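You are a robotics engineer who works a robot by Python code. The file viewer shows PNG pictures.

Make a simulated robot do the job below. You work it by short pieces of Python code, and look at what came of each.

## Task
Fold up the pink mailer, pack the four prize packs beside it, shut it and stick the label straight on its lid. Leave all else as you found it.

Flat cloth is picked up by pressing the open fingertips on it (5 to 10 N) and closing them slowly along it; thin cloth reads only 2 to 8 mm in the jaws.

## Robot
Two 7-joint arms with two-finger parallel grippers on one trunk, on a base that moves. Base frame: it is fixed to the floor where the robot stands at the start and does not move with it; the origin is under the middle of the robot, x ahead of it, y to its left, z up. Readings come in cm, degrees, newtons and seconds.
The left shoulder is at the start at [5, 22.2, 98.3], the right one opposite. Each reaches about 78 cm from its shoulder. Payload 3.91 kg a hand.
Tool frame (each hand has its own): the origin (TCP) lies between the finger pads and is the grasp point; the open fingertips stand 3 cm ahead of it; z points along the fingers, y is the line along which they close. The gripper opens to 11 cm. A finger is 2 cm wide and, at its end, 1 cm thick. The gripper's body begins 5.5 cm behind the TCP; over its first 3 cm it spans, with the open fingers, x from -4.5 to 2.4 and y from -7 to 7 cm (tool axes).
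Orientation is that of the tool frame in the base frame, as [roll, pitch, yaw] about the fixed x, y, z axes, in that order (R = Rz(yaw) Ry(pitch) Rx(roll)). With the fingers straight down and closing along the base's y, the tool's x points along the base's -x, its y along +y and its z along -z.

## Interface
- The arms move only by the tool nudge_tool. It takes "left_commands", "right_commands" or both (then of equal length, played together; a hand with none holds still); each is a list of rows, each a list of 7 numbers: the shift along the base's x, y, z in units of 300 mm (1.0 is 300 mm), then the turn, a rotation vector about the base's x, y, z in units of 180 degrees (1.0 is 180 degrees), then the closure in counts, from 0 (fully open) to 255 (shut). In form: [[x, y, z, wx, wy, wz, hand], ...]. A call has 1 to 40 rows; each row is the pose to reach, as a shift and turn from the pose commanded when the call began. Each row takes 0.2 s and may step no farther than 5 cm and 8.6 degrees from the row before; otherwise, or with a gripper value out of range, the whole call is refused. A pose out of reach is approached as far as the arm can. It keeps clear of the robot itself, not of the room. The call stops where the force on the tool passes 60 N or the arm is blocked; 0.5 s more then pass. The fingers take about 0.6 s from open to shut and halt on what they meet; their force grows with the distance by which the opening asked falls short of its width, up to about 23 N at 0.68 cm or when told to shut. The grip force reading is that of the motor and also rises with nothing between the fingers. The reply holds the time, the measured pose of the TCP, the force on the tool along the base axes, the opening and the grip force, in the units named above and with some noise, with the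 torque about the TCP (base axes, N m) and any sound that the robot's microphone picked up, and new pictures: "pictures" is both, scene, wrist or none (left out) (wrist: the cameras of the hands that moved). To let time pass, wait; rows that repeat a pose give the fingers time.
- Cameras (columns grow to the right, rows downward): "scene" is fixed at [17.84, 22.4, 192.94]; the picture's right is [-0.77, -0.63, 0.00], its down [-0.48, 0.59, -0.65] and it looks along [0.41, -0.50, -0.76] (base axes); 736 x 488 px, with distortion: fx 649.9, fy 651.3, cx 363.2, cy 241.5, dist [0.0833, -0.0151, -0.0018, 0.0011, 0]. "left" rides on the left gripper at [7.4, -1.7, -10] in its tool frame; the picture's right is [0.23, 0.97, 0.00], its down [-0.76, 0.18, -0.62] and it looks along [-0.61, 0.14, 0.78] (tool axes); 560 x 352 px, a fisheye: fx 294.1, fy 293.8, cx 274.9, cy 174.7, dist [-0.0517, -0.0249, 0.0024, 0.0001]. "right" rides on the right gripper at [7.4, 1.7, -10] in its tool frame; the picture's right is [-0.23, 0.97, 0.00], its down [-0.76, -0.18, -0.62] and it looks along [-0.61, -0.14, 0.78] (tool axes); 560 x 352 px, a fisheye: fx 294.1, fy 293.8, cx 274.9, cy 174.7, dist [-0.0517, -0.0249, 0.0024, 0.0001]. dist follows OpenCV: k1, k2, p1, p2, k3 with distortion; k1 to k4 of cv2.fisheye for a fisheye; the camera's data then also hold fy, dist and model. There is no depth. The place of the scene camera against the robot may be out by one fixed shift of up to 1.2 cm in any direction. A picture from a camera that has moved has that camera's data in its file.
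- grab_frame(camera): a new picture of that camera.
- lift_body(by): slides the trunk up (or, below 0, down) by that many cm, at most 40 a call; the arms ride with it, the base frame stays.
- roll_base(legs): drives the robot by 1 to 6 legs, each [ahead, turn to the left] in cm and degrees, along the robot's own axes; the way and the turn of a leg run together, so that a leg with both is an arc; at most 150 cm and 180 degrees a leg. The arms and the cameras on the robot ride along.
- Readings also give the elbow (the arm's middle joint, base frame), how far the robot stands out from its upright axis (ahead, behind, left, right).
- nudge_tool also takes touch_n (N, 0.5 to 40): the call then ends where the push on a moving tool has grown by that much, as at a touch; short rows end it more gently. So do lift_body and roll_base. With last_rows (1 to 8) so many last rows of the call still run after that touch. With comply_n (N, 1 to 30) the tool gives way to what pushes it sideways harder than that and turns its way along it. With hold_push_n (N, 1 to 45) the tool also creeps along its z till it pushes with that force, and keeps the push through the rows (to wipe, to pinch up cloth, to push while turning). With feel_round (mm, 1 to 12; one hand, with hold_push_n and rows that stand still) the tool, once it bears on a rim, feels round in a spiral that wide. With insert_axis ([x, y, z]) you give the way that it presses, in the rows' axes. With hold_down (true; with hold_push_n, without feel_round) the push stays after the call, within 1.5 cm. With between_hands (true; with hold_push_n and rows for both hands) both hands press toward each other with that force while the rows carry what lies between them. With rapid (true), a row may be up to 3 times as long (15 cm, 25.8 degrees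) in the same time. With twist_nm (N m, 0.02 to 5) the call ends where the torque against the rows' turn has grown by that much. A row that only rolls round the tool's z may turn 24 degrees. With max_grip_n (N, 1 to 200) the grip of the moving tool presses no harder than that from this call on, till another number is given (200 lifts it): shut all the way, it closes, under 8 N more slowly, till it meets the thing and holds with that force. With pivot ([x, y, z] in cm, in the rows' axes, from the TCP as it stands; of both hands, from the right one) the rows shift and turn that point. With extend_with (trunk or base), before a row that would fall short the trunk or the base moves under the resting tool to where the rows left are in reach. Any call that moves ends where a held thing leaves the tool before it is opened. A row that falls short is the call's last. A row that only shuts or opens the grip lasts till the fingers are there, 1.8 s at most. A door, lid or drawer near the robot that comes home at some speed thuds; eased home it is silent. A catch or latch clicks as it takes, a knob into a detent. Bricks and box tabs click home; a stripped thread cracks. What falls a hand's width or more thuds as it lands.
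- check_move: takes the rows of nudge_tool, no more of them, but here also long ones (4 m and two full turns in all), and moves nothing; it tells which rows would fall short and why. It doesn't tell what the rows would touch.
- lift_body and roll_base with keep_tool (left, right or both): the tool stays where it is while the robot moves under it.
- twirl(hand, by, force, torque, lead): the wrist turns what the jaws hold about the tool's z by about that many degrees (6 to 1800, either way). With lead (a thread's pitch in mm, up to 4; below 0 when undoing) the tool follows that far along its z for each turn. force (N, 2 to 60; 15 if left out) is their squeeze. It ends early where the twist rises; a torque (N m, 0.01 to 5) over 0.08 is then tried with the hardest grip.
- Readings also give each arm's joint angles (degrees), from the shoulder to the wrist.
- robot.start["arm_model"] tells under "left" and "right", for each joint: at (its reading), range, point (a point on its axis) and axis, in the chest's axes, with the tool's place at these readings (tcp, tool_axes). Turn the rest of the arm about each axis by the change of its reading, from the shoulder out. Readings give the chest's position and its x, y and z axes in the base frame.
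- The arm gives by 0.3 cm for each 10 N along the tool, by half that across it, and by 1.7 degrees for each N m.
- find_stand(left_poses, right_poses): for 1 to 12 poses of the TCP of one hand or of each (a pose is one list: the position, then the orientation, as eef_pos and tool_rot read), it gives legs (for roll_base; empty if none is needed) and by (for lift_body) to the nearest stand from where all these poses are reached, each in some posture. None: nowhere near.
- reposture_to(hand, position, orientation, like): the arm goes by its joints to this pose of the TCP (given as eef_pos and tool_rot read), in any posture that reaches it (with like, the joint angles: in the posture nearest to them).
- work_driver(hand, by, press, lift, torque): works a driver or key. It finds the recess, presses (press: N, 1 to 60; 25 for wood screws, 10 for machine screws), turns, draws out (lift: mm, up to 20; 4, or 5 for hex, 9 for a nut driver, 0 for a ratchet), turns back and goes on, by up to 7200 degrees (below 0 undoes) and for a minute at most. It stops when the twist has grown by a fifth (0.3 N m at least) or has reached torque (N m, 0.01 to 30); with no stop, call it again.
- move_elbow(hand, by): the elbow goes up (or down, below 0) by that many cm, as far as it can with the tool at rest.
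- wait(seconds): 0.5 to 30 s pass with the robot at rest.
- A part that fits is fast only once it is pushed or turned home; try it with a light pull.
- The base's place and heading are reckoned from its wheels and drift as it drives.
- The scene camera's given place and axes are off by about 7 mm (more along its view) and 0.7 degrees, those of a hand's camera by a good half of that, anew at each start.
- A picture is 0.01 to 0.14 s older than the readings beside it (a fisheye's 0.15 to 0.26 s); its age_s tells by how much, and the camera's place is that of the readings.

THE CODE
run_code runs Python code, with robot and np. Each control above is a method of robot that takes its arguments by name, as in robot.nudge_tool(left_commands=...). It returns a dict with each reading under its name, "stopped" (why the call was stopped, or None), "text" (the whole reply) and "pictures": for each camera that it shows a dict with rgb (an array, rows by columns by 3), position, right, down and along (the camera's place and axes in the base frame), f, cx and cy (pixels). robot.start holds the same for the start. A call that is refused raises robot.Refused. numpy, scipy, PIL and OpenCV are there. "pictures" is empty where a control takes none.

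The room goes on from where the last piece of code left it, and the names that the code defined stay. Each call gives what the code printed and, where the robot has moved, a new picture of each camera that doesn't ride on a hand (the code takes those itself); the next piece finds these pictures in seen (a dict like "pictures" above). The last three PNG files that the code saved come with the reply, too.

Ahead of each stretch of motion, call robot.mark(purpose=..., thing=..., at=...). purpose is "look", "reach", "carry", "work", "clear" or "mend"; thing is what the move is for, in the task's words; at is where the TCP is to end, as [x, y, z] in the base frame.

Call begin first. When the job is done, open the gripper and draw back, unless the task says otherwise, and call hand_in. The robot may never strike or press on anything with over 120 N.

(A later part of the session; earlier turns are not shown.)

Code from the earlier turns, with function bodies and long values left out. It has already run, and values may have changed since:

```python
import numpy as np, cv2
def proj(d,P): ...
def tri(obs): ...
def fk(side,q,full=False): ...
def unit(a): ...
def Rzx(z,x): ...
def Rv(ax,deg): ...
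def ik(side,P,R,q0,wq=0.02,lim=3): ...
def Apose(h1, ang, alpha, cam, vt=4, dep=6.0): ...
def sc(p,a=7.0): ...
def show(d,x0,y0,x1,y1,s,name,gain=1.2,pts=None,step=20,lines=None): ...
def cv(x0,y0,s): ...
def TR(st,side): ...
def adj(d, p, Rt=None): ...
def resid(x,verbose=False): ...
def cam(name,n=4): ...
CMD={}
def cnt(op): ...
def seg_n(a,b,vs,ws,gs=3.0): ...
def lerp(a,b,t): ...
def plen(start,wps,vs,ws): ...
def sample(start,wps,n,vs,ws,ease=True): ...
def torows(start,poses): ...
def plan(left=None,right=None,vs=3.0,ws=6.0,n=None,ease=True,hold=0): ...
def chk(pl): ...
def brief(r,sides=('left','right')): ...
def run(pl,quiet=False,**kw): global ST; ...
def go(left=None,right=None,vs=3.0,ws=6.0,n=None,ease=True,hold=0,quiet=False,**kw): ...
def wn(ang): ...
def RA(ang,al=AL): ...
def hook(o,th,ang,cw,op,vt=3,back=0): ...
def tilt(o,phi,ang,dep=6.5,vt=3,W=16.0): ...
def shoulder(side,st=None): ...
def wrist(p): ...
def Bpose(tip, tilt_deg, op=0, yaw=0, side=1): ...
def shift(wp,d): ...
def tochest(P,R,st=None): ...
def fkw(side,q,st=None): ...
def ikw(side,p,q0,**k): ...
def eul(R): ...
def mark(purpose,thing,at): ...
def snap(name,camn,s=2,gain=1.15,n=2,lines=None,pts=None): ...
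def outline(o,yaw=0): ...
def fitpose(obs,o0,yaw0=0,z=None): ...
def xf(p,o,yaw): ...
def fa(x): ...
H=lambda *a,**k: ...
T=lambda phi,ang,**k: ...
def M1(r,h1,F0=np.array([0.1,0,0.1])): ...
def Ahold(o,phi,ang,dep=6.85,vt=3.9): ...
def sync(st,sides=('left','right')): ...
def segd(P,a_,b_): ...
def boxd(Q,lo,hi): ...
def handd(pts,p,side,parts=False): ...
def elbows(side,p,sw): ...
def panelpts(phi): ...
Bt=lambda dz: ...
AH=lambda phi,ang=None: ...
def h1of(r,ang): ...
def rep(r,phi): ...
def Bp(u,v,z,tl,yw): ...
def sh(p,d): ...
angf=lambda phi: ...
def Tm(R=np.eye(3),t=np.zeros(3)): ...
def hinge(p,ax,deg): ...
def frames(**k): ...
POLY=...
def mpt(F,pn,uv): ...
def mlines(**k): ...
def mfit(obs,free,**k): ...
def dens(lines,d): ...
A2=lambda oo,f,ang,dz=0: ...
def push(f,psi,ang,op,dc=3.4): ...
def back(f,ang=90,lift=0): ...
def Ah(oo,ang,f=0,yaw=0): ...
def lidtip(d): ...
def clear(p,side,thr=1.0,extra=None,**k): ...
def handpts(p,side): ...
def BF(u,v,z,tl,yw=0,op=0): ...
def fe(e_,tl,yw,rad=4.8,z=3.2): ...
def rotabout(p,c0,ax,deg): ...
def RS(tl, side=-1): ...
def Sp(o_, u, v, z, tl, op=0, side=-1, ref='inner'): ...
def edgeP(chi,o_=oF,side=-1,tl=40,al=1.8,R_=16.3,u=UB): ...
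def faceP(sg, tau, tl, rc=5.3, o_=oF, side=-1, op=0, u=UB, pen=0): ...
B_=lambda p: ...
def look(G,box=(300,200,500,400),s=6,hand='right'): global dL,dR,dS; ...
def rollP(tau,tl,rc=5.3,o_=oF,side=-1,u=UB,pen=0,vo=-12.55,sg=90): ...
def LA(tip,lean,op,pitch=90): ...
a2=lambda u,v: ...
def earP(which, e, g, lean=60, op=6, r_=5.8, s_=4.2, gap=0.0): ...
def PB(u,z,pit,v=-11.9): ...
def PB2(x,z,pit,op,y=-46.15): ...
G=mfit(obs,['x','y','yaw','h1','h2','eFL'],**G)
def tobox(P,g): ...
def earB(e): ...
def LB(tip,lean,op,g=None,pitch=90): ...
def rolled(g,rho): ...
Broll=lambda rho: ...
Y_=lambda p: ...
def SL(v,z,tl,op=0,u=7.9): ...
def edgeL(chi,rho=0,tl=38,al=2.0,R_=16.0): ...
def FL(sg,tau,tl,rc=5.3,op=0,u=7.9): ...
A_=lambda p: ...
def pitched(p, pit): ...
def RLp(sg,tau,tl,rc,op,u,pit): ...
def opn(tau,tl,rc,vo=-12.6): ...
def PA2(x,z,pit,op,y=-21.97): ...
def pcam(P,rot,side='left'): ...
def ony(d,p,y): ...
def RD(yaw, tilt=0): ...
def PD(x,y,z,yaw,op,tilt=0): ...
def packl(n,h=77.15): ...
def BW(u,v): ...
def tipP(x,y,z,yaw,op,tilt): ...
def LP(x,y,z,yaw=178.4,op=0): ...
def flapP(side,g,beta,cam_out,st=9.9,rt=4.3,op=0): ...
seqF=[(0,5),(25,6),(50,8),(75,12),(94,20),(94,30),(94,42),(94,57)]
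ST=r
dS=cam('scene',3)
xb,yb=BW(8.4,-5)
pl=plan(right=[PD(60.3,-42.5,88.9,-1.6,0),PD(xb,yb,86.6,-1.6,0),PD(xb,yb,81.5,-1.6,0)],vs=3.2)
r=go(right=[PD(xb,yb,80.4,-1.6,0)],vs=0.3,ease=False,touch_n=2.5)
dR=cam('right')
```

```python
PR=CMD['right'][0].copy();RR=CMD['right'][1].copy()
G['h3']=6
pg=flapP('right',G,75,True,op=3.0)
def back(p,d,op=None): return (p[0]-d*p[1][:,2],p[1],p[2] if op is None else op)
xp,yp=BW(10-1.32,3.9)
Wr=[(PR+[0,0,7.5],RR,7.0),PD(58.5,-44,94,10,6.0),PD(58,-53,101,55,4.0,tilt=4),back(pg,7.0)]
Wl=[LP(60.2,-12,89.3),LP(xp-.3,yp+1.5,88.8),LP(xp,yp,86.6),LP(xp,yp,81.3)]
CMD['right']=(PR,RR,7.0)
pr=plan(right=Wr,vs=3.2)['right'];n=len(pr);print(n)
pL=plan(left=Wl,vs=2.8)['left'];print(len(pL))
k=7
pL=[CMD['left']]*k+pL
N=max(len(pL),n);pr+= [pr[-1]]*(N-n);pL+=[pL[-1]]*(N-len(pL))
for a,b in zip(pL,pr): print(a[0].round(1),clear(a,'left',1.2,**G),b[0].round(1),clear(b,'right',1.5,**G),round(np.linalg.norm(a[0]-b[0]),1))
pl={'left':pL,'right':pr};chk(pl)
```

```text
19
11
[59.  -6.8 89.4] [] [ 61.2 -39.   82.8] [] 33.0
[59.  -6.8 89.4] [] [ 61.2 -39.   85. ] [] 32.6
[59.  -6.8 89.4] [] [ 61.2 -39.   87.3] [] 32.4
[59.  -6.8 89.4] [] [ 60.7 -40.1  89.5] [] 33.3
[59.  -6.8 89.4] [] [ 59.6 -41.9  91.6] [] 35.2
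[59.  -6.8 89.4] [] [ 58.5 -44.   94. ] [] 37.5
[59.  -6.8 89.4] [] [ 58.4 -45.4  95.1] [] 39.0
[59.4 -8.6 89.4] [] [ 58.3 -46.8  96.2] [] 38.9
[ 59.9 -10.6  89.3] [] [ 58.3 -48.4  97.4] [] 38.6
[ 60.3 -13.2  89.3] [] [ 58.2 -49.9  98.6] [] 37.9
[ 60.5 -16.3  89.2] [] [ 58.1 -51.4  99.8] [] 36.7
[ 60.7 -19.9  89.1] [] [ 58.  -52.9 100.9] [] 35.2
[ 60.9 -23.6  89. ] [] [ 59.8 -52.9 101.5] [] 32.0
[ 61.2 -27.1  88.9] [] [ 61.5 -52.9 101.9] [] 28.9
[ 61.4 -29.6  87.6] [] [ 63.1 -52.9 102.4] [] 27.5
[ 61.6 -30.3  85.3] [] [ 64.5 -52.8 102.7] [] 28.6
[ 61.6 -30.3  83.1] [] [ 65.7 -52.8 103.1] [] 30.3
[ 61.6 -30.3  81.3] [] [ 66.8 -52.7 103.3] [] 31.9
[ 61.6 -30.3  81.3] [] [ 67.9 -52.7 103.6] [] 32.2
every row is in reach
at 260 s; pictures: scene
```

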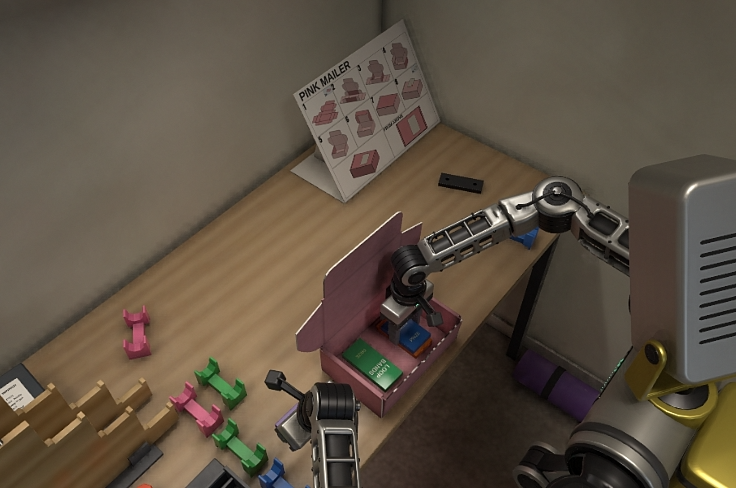

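```python
def simik(side,poses,q0,dz=0,dx=0):
    st=dict(ST);c=np.array(ST['chest position'])+[dx,0,dz];st['chest position']=c
    q=np.array(q0,float);out=[]
    for p in poses:
        P,R=tochest(p[0],p[1],st);q,e,a_,_=ik(side,P,R,q);out.append((q.copy(),e,a_,fkw(side,q,st)[2][3]))
    return out
def flapseq(side,beta,co,seq=seqF,g0=None):
    return [flapP(side,{**(g0 or G),'dL':d,'dR':d,'h3':h3},beta,co) for d,h3 in seq]
print(ST['chest position'])
for dz in (0,-4,-7):
    print('dz',dz)
    o=simik('right',pr[::3]+flapseq('right',75,True),ST['right_joint angles'],dz)
    for q,e,a_,el in o[-8::2]+o[-1:]: print(' R',q.round(0),round(e,2),round(a_,1),el.round(0))
    pgl=flapP('left',G,79,False)
    mid=[lerp(LP(60,-25,95),back(pgl,7),t) for t in (0,.25,.5,.75,1)]
    o=simik('left',pL[7::3]+mid+flapseq('left',79,False),ST['left_joint angles'],dz)
    for q,e,a_,el in o[-8::2]+o[-1:]: print(' L',q.round(0),round(e,2),round(a_,1),el.round(0))
```

```text
[10.99, -37.44, 107.7]
dz 0
 R [100.  28. -93.  63. 108. -85. -52.] 0.0 0.0 [ 44. -71. 112.]
 R [105.  36. -98.  93.  93. -73.  19.] 0.01 0.0 [ 41. -75. 114.]
 R [ 105.   30. -101.  109.   69.  -80.   89.] 0.0 0.0 [ 43. -72. 114.]
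 R [  98.   29. -111.  127.   33.  -88.  113.] 0.0 0.0 [ 43. -72. 111.]
 R [  91.   24. -122.  128.    9.  -99.  125.] 0.01 0.0 [ 45. -69. 107.]
 L [ 94.  26. -80.  54. -85.  95. -63.] 0.0 0.0 [ 43.  -3. 110.]
 L [ 93.  38. -81.  85. -93.  87.   5.] 0.0 0.0 [ 40.   2. 109.]
 L [  89.   39.  -81.  108. -114.   87.   69.] 0.0 0.0 [ 40.   3. 108.]
 L [  81.   46.  -90.  128. -149.   82.   88.] 0.01 0.0 [ 37.   5. 104.]
 L [ 116.   20. -144.  131. -161.   78.  141.] 0.58 3.8 [ 41.  -5. 119.]
dz -4
 R [106.  26. -96.  60. 113. -87. -53.] 0.0 0.0 [ 43. -70. 111.]
 R [ 113.   35. -103.   90.  100.  -74.   17.] 0.01 0.0 [ 40. -75. 113.]
 R [ 117.   29. -107.  108.   79.  -75.   88.] 0.0 0.0 [ 41. -72. 115.]
 R [ 111.   28. -115.  128.   43.  -83.  116.] 0.0 0.0 [ 42. -71. 113.]
 R [ 104.   21. -125.  131.   19.  -97.  130.] 0.01 0.0 [ 44. -68. 109.]
 L [100.  24. -84.  50. -80.  97. -64.] 0.0 0.0 [ 43.  -4. 109.]
 L [102.  37. -87.  83. -86.  87.   4.] 0.01 0.0 [ 40.   2. 109.]
 L [ 101.   39.  -88.  106. -105.   84.   69.] 0.0 0.0 [ 39.   2. 108.]
 L [  93.   46.  -94.  129. -140.   81.   90.] 0.0 0.0 [ 37.   5. 105.]
 L [ 123.   24. -144.  135. -161.   75.  139.] 0.13 0.9 [ 39.  -4. 117.]
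dz -7
 R [110.  25. -99.  57. 117. -89. -55.] 0.0 0.0 [ 43. -70. 110.]
 R [ 120.   33. -107.   88.  107.  -74.   15.] 0.01 0.0 [ 40. -74. 113.]
 R [ 126.   27. -113.  106.   87.  -71.   85.] 0.0 0.0 [ 39. -71. 116.]
 R [ 122.   26. -119.  128.   51.  -78.  118.] 0.01 0.0 [ 40. -71. 115.]
 R [ 113.   20. -126.  133.   27.  -94.  133.] 0.01 0.0 [ 43. -67. 111.]
 L [105.  22. -87.  46. -76.  99. -66.] 0.0 0.0 [ 43.  -5. 108.]
 L [108.  36. -91.  80. -81.  87.   2.] 0.01 0.0 [ 39.   1. 109.]
 L [110.  38. -94. 104. -98.  82.  68.] 0.0 0.0 [ 38.   2. 109.]
 L [ 104.   46.  -99.  129. -132.   79.   91.] 0.0 0.0 [ 37.   5. 106.]
 L [ 106.   42. -119.  137. -161.   81.  113.] 0.03 0.2 [ 38.   4. 106.]
at 260 s; pictures: none, as the robot has not moved
```

```python
def up(p,d,op=None): return (p[0]+[0,0,d],p[1],p[2] if op is None else op)
CMD['right']=(PR,RR,0)
mark('clear','blue prize pack',PR+[0,0,7.5])
r=go(right=[(PR,RR,7.0)],n=1,quiet=True)
print(r['right_opening'])
Wr=[(PR+[0,0,7.5],RR,7.0),PD(58.5,-44,94,10,6.0),PD(58.5,-52,101.5,55,4.0,tilt=4),up(pg,7.0)]
pr=plan(right=Wr,vs=3.2)['right']
pL=plan(left=Wl,vs=2.7)['left']
pL=[CMD['left']]*max(0,len(pr)-len(pL))+pL
bad=[(i,clear(b,'right',1.2,**G)) for i,b in enumerate(pr) if clear(b,'right',1.2,**G)];print(bad,len(pr),len(pL))
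assert not bad
mark('carry','purple prize pack',[xp,yp,80.55])
r=run({'left':pL,'right':pr},quiet=True)
r=go(left=[LP(xp,yp,80.2)],vs=0.3,ease=False,touch_n=2.5)
dS=cam('scene',3);dL=cam('left');dR=cam('right')
show(dS,280,170,490,430,4,'s.png',1.5)
show(dL,0,0,560,352,2,'a.png',1.5,step=40,lines=dens(mlines(**G),dL))
show(dR,0,0,560,352,2,'b.png',1.5,step=40,lines=dens(mlines(**G),dR))
```

```text
7.01
[] 19 19
t 267.2 stopped: stopped in row 4 (left hand): the force on the tool changed by as much as was asked; the commanded pose now lies on the row's line, as far along as the tool got
  left pos [61.69, -30.31, 80.66] rot [-179.9, -26.3, -1.7] F [0.2, -0.2, -0.1] T [0.0, 0.0, 0.02] open 5.51 grip 22.2 
     q [69.0, 25.0, -82.3, 96.8, -133.4, 80.9, 69.3] elbow [41.22, -3.47, 98.03]
  right pos [68.32, -51.03, 103.88] rot [-176.7, 15.1, -91.0] F [0.7, -0.8, 0.7] T [-0.01, 0.01, 0.0] open 2.98 grip 0.0 
     q [105.7, 26.2, -89.7, 59.1, 108.7, -91.7, -52.0] elbow [43.45, -70.41, 115.03]
  >> left joints allow a turn about the tool's z of: [260.0, -130.0]
  >> stopped in row 4 (left hand): the force on the tool changed by as much as was asked; the commanded pose now lies on the row's line, as far along as the tool got
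  err left [0. 0. 0.] [0. 0. 0.]
at 267 s; pictures: scene, s.png, a.png, b.png
```

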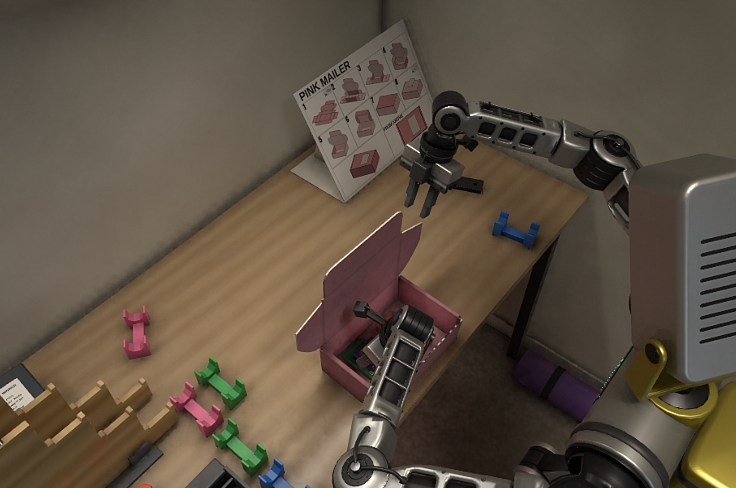

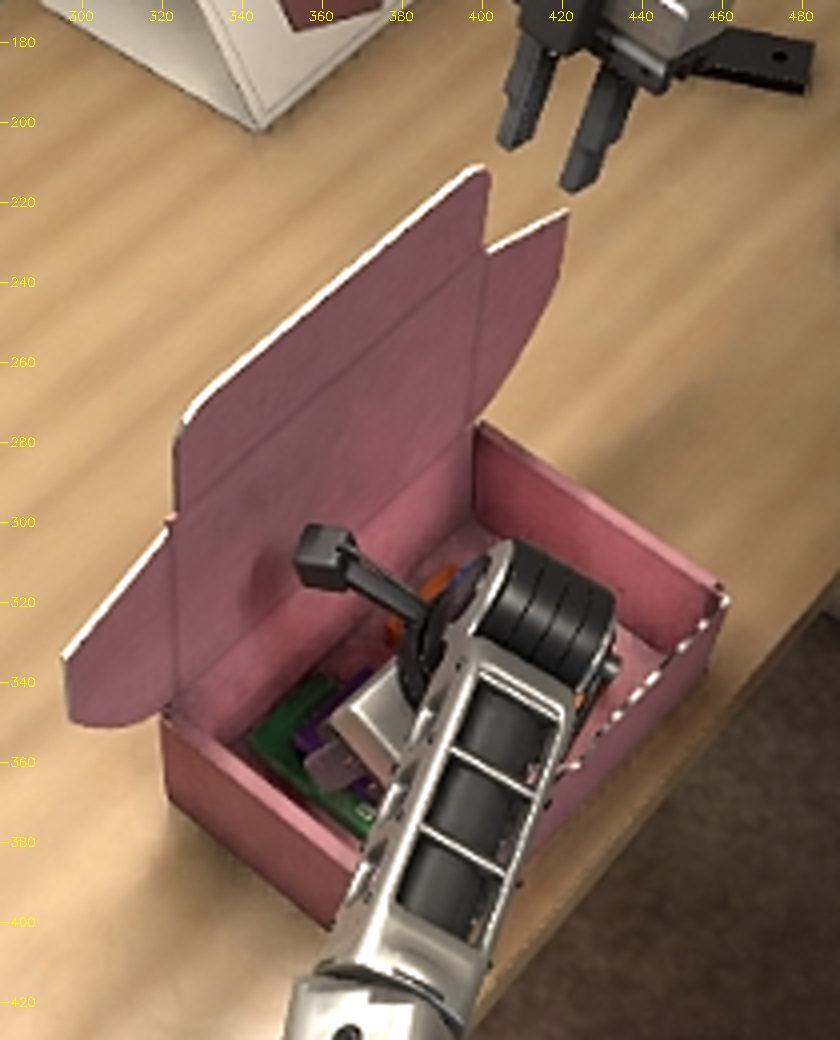

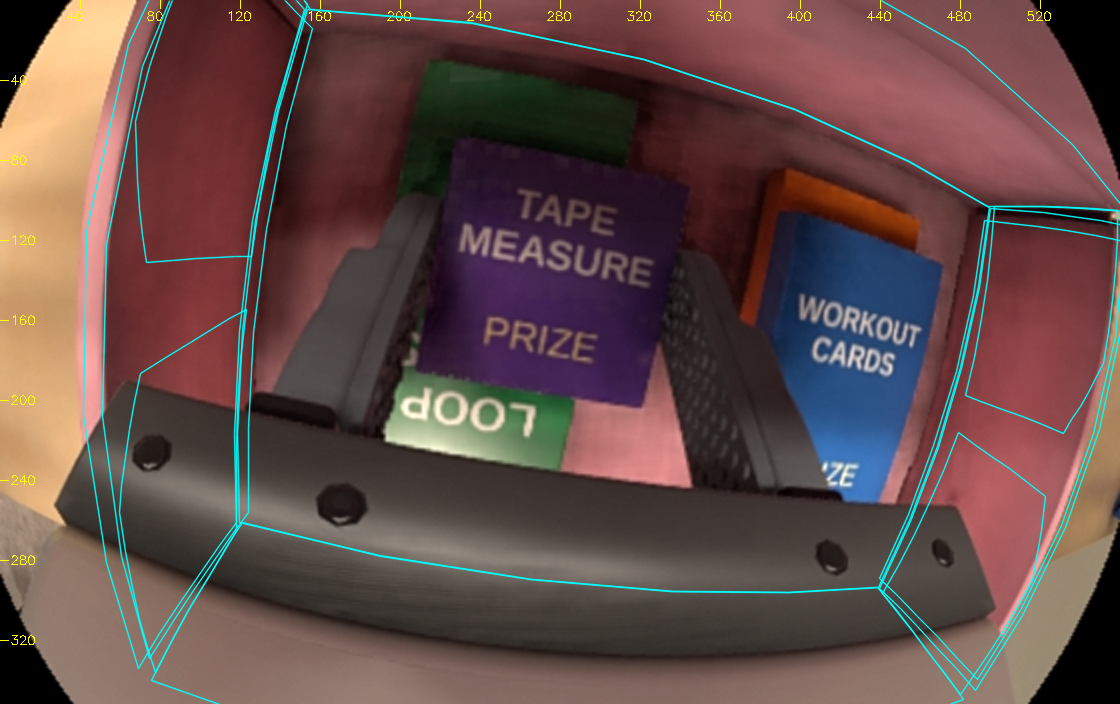

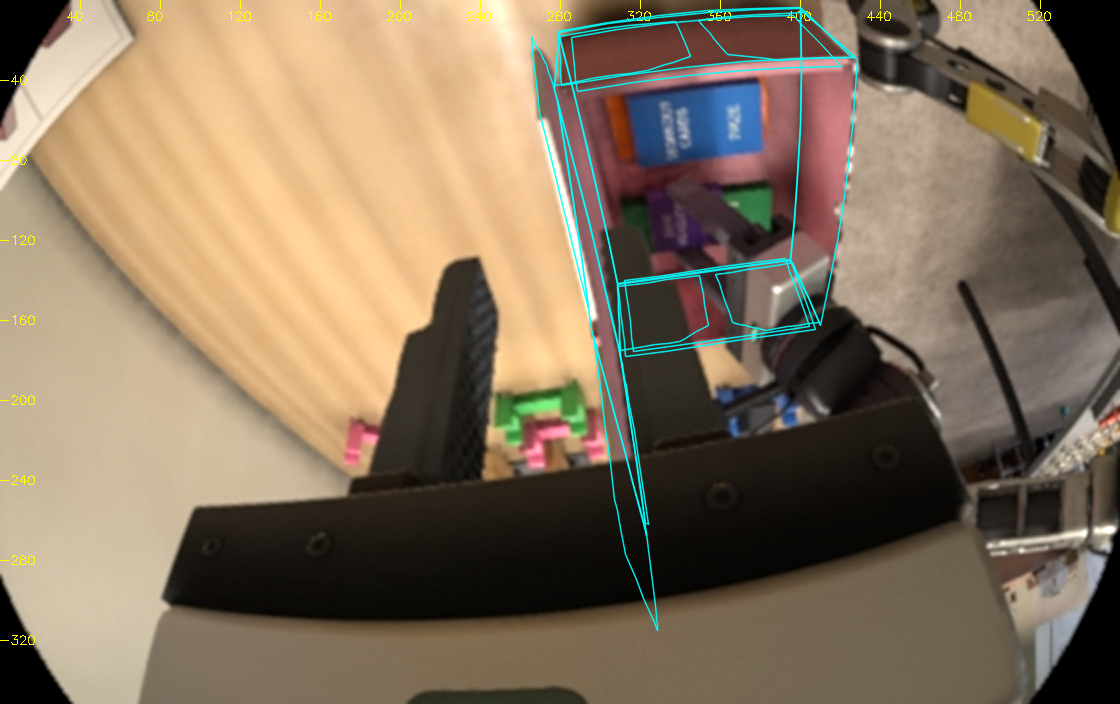

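```python
for beta,co in ((79,False),(83,False),(75,False),(75,True)):
    print('beta',beta,co)
    for (d,h3),p in zip(seqF,flapseq('left',beta,co)):
        print('  ',d,h3,[c for c in clear(p,'left',2.0,**{**G,'dL':d,'dR':d,'h3':h3}) if 'f1-dL' not in c and 'f-1-dL' not in c])
print('right')
for (d,h3),p in zip(seqF,flapseq('right',75,True)):
    print('  ',d,h3,[c for c in clear(p,'right',2.0,**{**G,'dL':d,'dR':d,'h3':h3}) if 'f1-dR' not in c and 'f-1-dR' not in c])
pgl=flapP('left',G,75,True)
mid=[lerp(LP(60,-25,95),up(pgl,7),t) for t in (0,.25,.5,.75,1)]
for dz in (0,-7):
    o=simik('left',mid+flapseq('left',75,True),ST['left_joint angles'],dz)
    for q,e,a_,el in o[-8:]: print(' L',q.round(0),round(e,2),round(a_,1),el.round(0))
```

```text
beta 79 False
   0 5 ['cam-tuck:1.1']
   25 6 ['cam-tuck:1.6']
   50 8 []
   75 12 []
   94 20 []
   94 30 []
   94 42 []
   94 57 ['f-1-eFL:1.9', 'f1-outL:1.8', 'f-1-outL:1.4', 'f1-inL:1.5', 'f-1-inL:1.4']
beta 83 False
   0 5 ['cam-tuck:0.6']
   25 6 ['cam-tuck:1.3']
   50 8 ['cam-tuck:1.9']
   75 12 []
   94 20 []
   94 30 []
   94 42 []
   94 57 ['f1-outL:1.8', 'f-1-outL:1.4', 'f1-inL:1.6', 'f-1-inL:1.4']
beta 75 False
   0 5 ['cam-tuck:1.8']
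   25 6 []
   50 8 []
   75 12 []
   94 20 []
   94 30 []
   94 42 []
   94 57 ['f-1-eFL:1.9', 'f1-outL:1.8', 'f-1-outL:1.3', 'f1-inL:1.5', 'f-1-inL:1.3']
beta 75 True
   0 5 []
   25 6 []
   50 8 []
   75 12 []
   94 20 ['body-tuck:1.7']
   94 30 ['body-tuck:1.7']
   94 42 ['body-tuck:1.7']
   94 57 ['body-tuck:1.7', 'f1-eFL:1.9', 'f1-outL:1.3', 'f-1-outL:1.8', 'f1-inL:1.3', 'f-1-inL:1.5']
right
   0 5 []
   25 6 []
   50 8 []
   75 12 []
   94 20 ['body-tuck:1.7']
   94 30 ['body-tuck:1.7']
   94 42 ['body-tuck:1.7']
   94 57 ['body-tuck:1.7', 'f-1-eFR:1.9', 'f1-outR:1.8', 'f-1-outR:1.3', 'f1-inR:1.5', 'f-1-inR:1.3']
 L [ 94.  27. -81.  54. -81.  93. 115.] 0.0 0.0 [ 42.  -3. 110.]
 L [ 93.  36. -81.  74. -84.  86. 150.] 0.01 0.0 [ 40.   1. 109.]
 L [ 132.   26. -144.   88.  -46.   48.  169.] 0.16 1.2 [ 36.  -3. 125.]
 L [ 130.   29. -144.   86.  -35.   46.  169.] 2.63 21.6 [ 37.  -2. 124.]
 L [ 127.   38. -144.   96.  -27.   25.  169.] 4.06 36.5 [ 36.   2. 121.]
 L [ 123.   45. -144.  107.  -31.    4.  169.] 4.34 37.1 [ 34.   5. 118.]
 L [ 127.   25. -144.  130.   31.  -61.  132.] 0.01 0.1 [ 38.  -3. 123.]
 L [ 105.   30. -139.  132.    3.  -85.  134.] 0.01 0.0 [ 41.  -1. 113.]
 L [105.  24. -90.  46. -70.  97. 112.] 0.0 0.0 [ 42.  -5. 108.]
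 L [107.  34. -92.  68. -73.  87. 147.] 0.01 0.0 [ 40.   0. 108.]
 L [ 138.   27. -140.   84.  -44.   58.  169.] 0.02 0.2 [ 35.  -3. 120.]
 L [ 138.   26. -144.   82.  -32.   55.  169.] 2.51 20.6 [ 35.  -3. 120.]
 L [ 136.   35. -144.   91.  -25.   38.  169.] 4.13 37.4 [ 34.   1. 118.]
 L [ 135.   43. -144.  104.  -29.   19.  169.] 4.47 38.7 [ 32.   5. 115.]
 L [ 142.   25. -144.  131.   45.  -52.  125.] 0.01 0.1 [ 33.  -3. 121.]
 L [ 121.   31. -139.  137.   16.  -80.  133.] 0.01 0.0 [ 38.  -1. 113.]
at 267 s; pictures: none, as the robot has not moved
```

```python
PL=CMD['left'][0].copy();RL=CMD['left'][1].copy()
pgl=flapP('left',G,78,False,op=3.0)
Rm=lambda t:lerp((PL,RL,0),pgl,t)[1]
Wl=[(PL+[0,0,7.5],RL,7.0),(np.array([59.5,-24,95.5]),Rm(.2),6.0),(np.array([60.5,-18,102.]),Rm(.65),4.0),up(pgl,7.0)]
CMD['left']=(PL,RL,7.0)
pL=plan(left=Wl,vs=3.2)['left']
bad=[(i,clear(b,'left',1.2,**G)) for i,b in enumerate(pL) if clear(b,'left',1.2,**G)];print(bad,len(pL))
rr=chk({'left':pL})
CMD['left']=(PL,RL,0)
assert all(i<2 for i,_ in bad)
mark('clear','purple prize pack',PL+[0,0,7.5])
r=go(left=[(PL,RL,7.0)],n=1,quiet=True);print(r['left_opening'])
mark('reach','dust flaps of the pink mailer',pgl[0])
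r=run({'left':pL})
dS=cam('scene',3);dL=cam('left');dR=cam('right')
show(dS,270,150,490,430,4,'s.png',1.5)
show(dL,0,0,560,352,2,'a.png',1.5,step=40,lines=dens(mlines(**G),dL))
```

```text
[] 18
every row is in reach
6.99
t 272.1 stopped: None
  left pos [69.27, -18.16, 103.79] rot [-177.1, -11.7, -92.3] F [0.9, -0.3, -0.5] T [0.02, 0.01, -0.02] open 2.97 grip 0.1 
     q [96.9, 22.3, -68.7, 48.9, -91.2, 104.7, -64.5] elbow [43.21, -4.87, 111.92]
  right pos [68.33, -51.03, 103.89] rot [-176.7, 15.1, -91.0] F [-0.5, 0.0, 0.2] T [0.0, 0.01, 0.02] open 2.98 grip 0.1 
     q [105.7, 26.1, -89.7, 59.1, 108.7, -91.7, -52.0] elbow [43.45, -70.41, 115.03]
  >> left joints allow a turn about the tool's z of: [100.0, -230.0]
  err left [ 0.04 -0.03 -0.12] [ 0.3  0.2 -0.1]
at 272 s; pictures: scene, s.png, a.png
```

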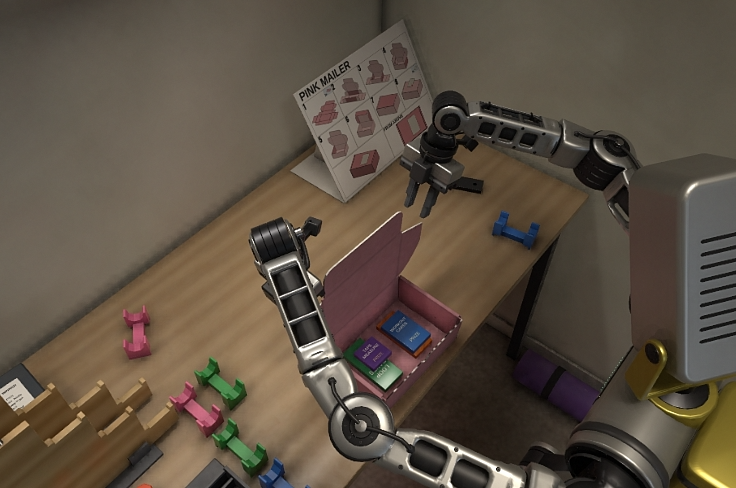

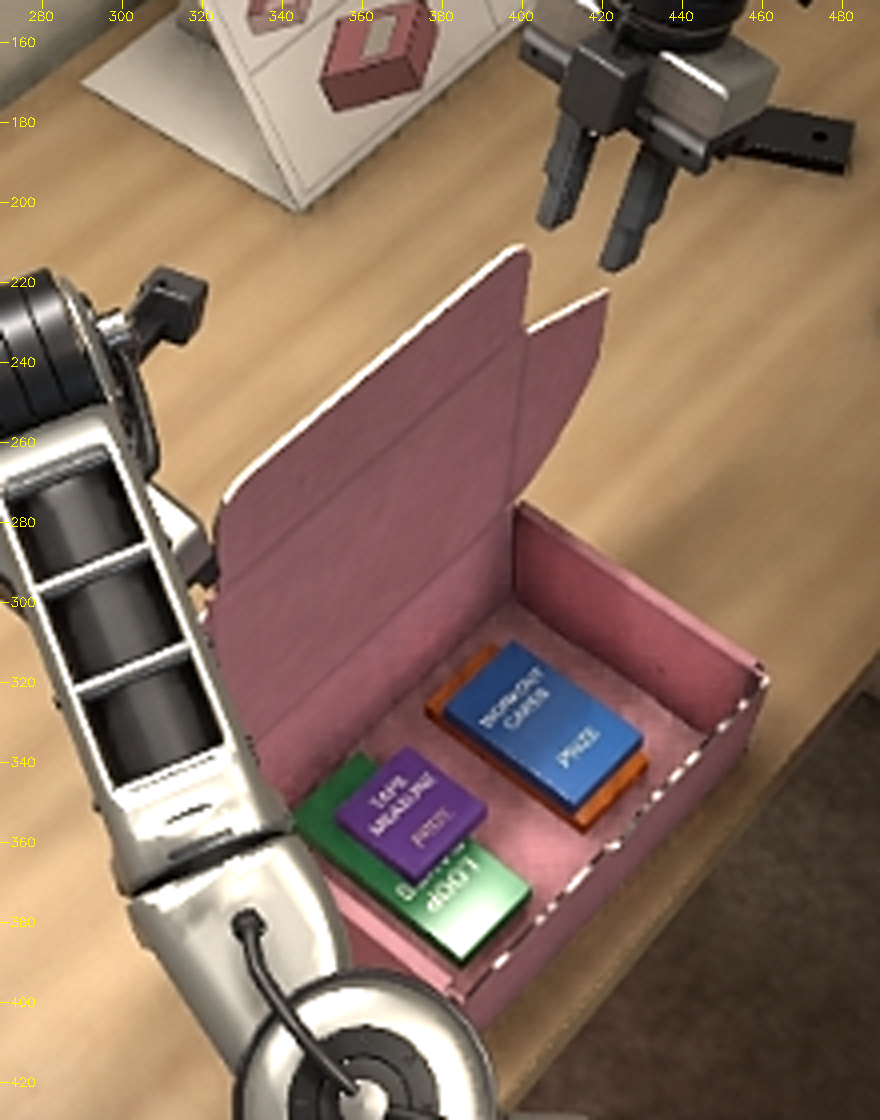

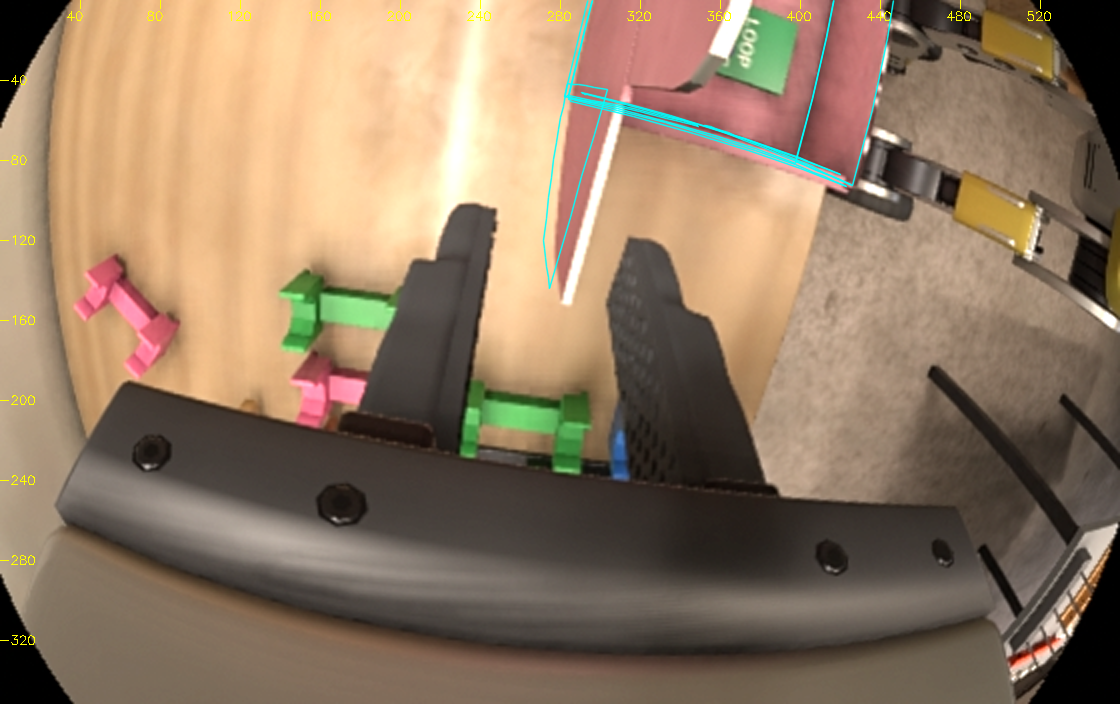

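```python
show(dL,240,0,400,170,6,'a.png',1.5)
show(dR,240,0,400,200,5,'b.png',1.5)
pts={'Lo':[(dL,283.3,151.3),(dS,295.4,333.9)],'Lh':[(dL,310.8,53.8),(dS,321.6,300.9)],'Ro':[(dR,272.3,59.8),(dS,421.6,222.1)],'Rh':[(dR,296.3,159.8),(dS,401.4,232.6)]}
F=frames(**G)
for k,(pn,pp) in zip(pts,[('dL',(36.3,18)),('dL',(38.4,11.4)),('dR',(36.3,-18)),('dR',(38.4,-11.4))]):
    print(k,tri(pts[k]),mpt(F,pn,pp).round(2))
```

```text
Lo (array([ 68.5 , -16.06,  96.48]), [0.01, 0.01]) [ 69.16 -16.45  96.47]
Lh (array([ 68.4 , -22.72,  99.46]), [0.13, 0.13]) [ 68.86 -23.04  98.57]
Ro (array([ 68.04, -52.13,  96.51]), [0.02, 0.02]) [ 68.15 -52.44  96.47]
Rh (array([ 68.13, -45.48,  98.82]), [0.01, 0.01]) [ 68.22 -45.84  98.57]
at 272 s; pictures: a.png, b.png
```

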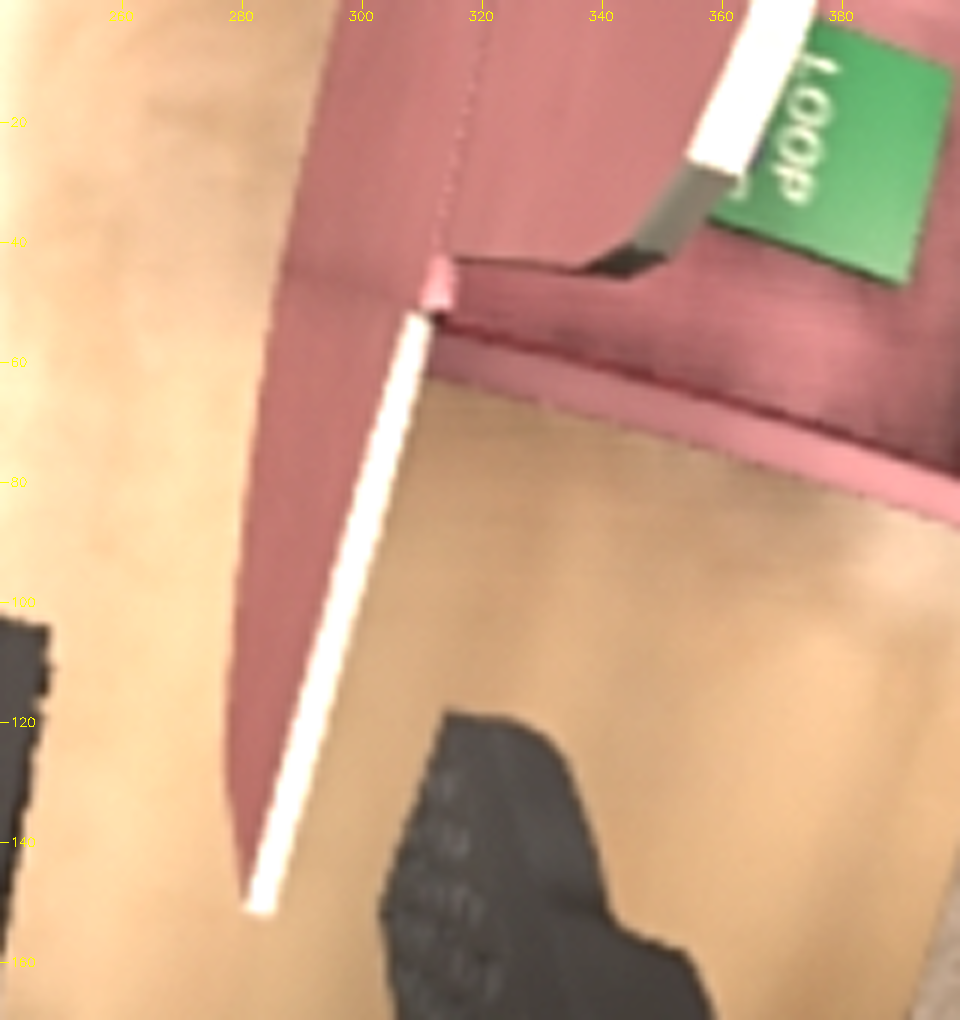

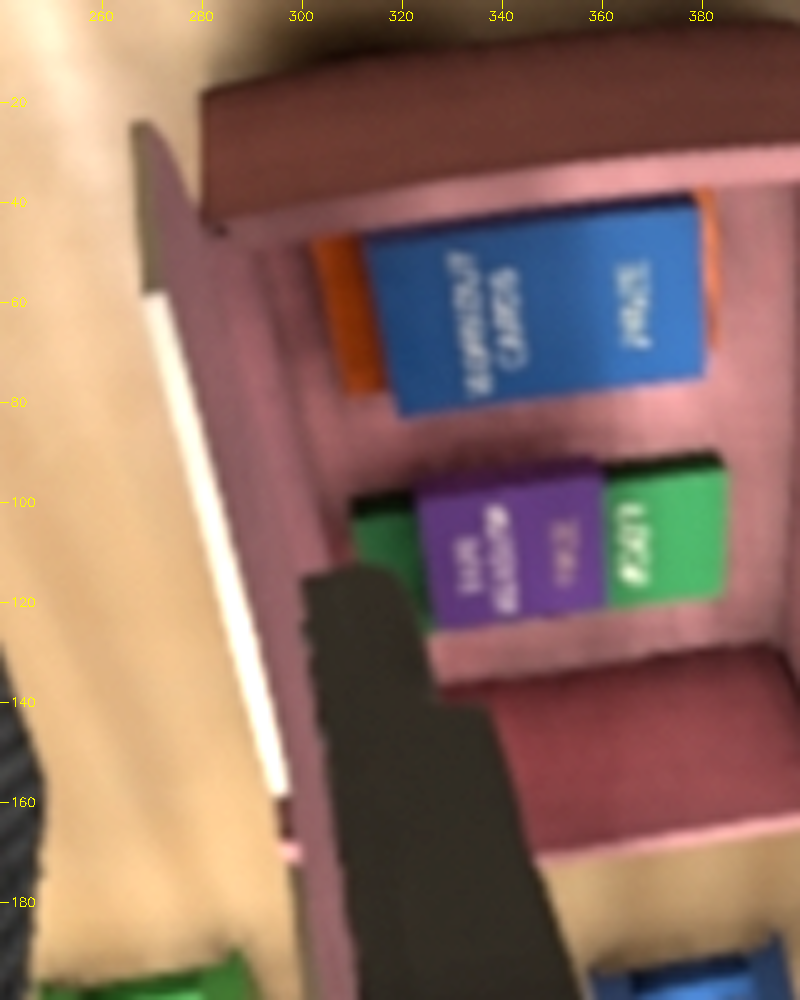

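```python
show(dL,270,0,450,120,6,'a.png',1.5,lines=dens(mlines(**G),dL))
show(dR,260,0,440,190,6,'b.png',1.6,lines=dens(mlines(**G),dR))
print(POLY['outL'],POLY['spL'],POLY['front'],POLY['back'])
```

```text
Traceback (most recent call last):
  File "code144", line 3, in <module>
    print(POLY['outL'],POLY['spL'],POLY['front'],POLY['back'])
                       ~~~~^^^^^^^
KeyError: 'spL'
at 272 s; pictures: a.png, b.png
```

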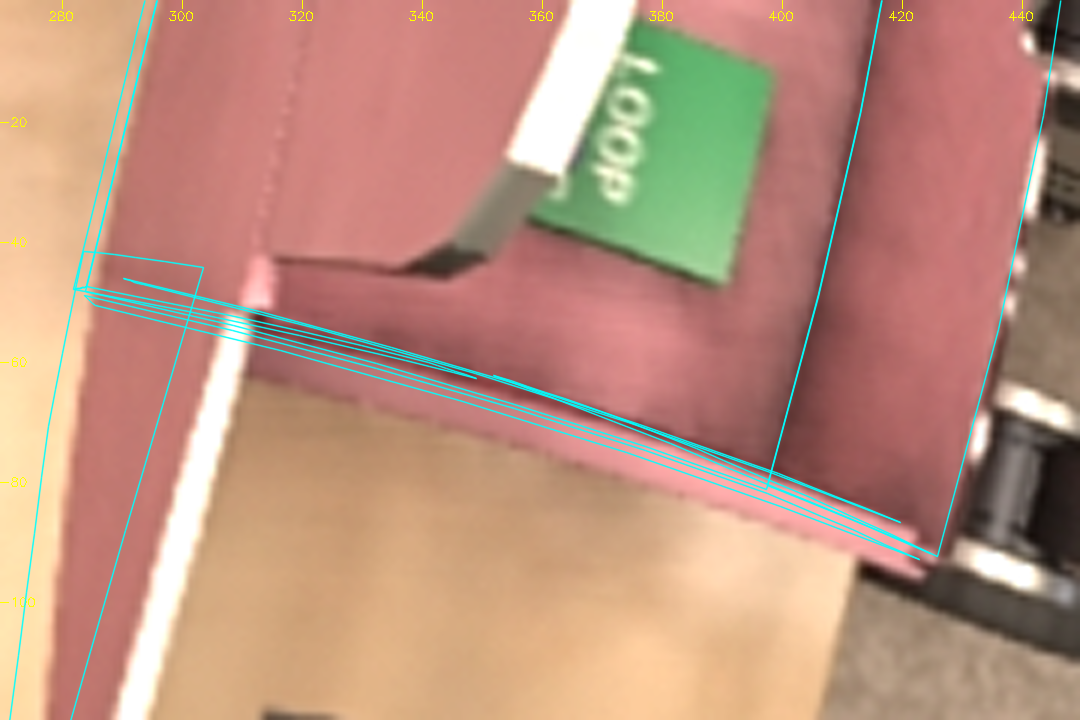

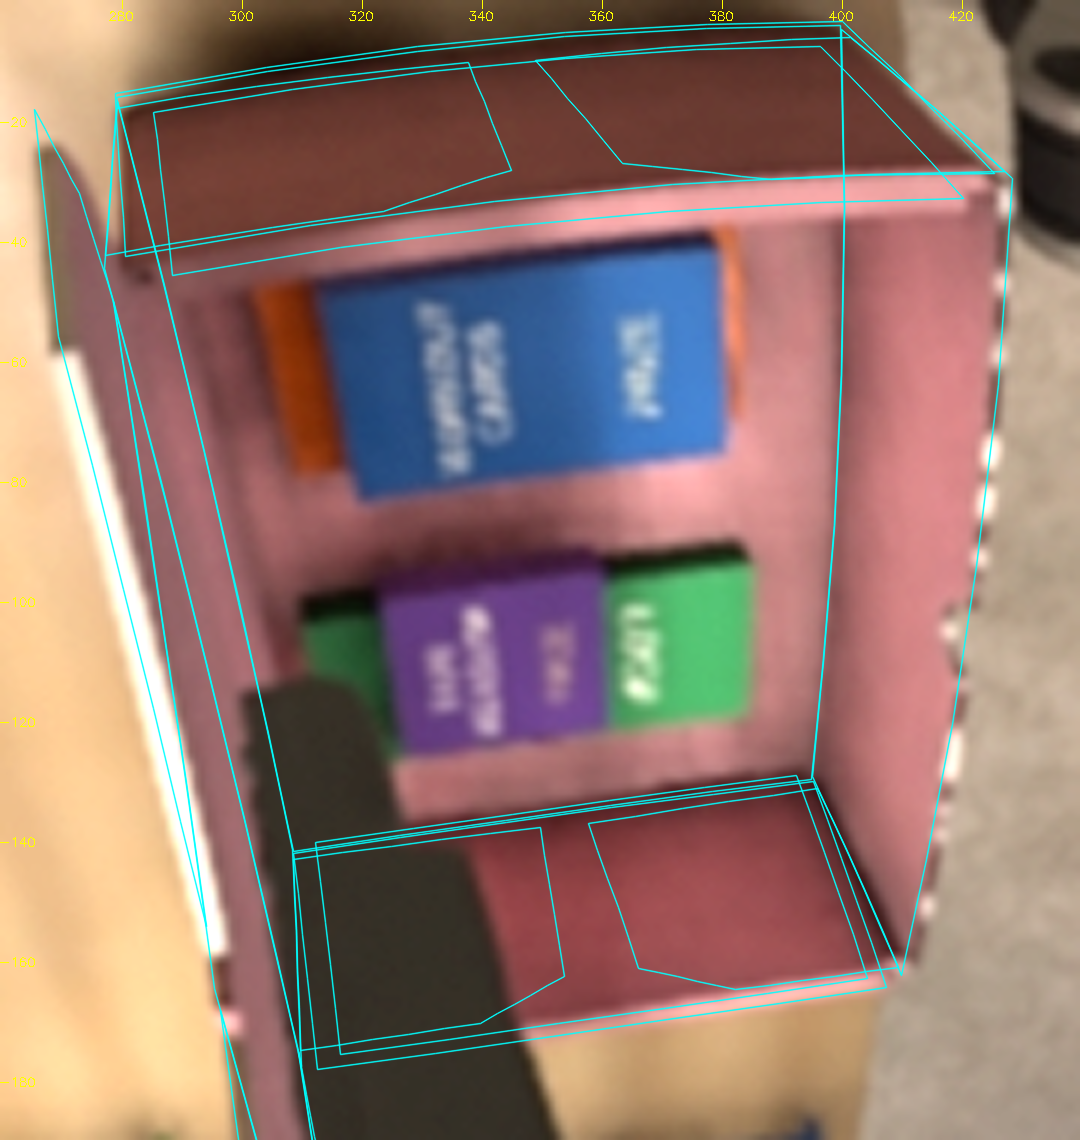

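```python
G.update(x=52.7,y=-33.7,yaw=-1.3,h3=7.3,dL=3,dR=0,h4=8)
F=frames(**G)
for pn,pp in [('dL',(36.3,18)),('dL',(38.4,11.4)),('dR',(36.3,-18)),('dR',(38.4,-11.4))]: print(mpt(F,pn,pp).round(2))
for s in('left','right'): print(s,clear(up(CMD[s],-7),s,1.5,**G))
mark('reach','dust flaps of the pink mailer',flapP('left',G,78,False)[0])
r=robot.lift_body(by=-7);ST=r;sync(r);brief(r);print(r['chest position'])
dS=cam('scene',3);dL=cam('left');dR=cam('right')
show(dS,270,150,490,430,4,'s.png',1.5)
show(dL,0,0,560,352,2,'a.png',1.5,step=40,lines=dens(mlines(**G),dL))
show(dR,0,0,560,352,2,'b.png',1.5,step=40,lines=dens(mlines(**G),dR))
```

```text
[ 68.34 -16.06  96.43]
[ 68.38 -22.65  98.55]
[ 67.87 -52.05  96.45]
[ 67.86 -45.45  98.55]
left ['f1-dL:0.6']
right ['f1-dR:1.0']
t 273.6 stopped: None
  left pos [69.17, -18.19, 96.92] rot [-176.9, -11.7, -92.3] F [0.5, -0.2, 0.8] T [0.03, 0.05, 0.0] open 2.97 grip 0.0 
     q [96.9, 22.5, -69.3, 49.3, -90.7, 104.3, -64.3] elbow [43.06, -4.62, 105.24]
  right pos [68.45, -50.96, 96.92] rot [-176.7, 15.1, -91.0] F [-0.2, -0.8, -0.1] T [0.0, 0.01, 0.02] open 2.98 grip 0.2 
     q [105.4, 26.2, -89.5, 59.3, 108.4, -91.5, -52.0] elbow [43.13, -70.6, 108.54]
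[10.94, -37.63, 101.05]
at 274 s; pictures: scene, s.png, a.png, b.png
```

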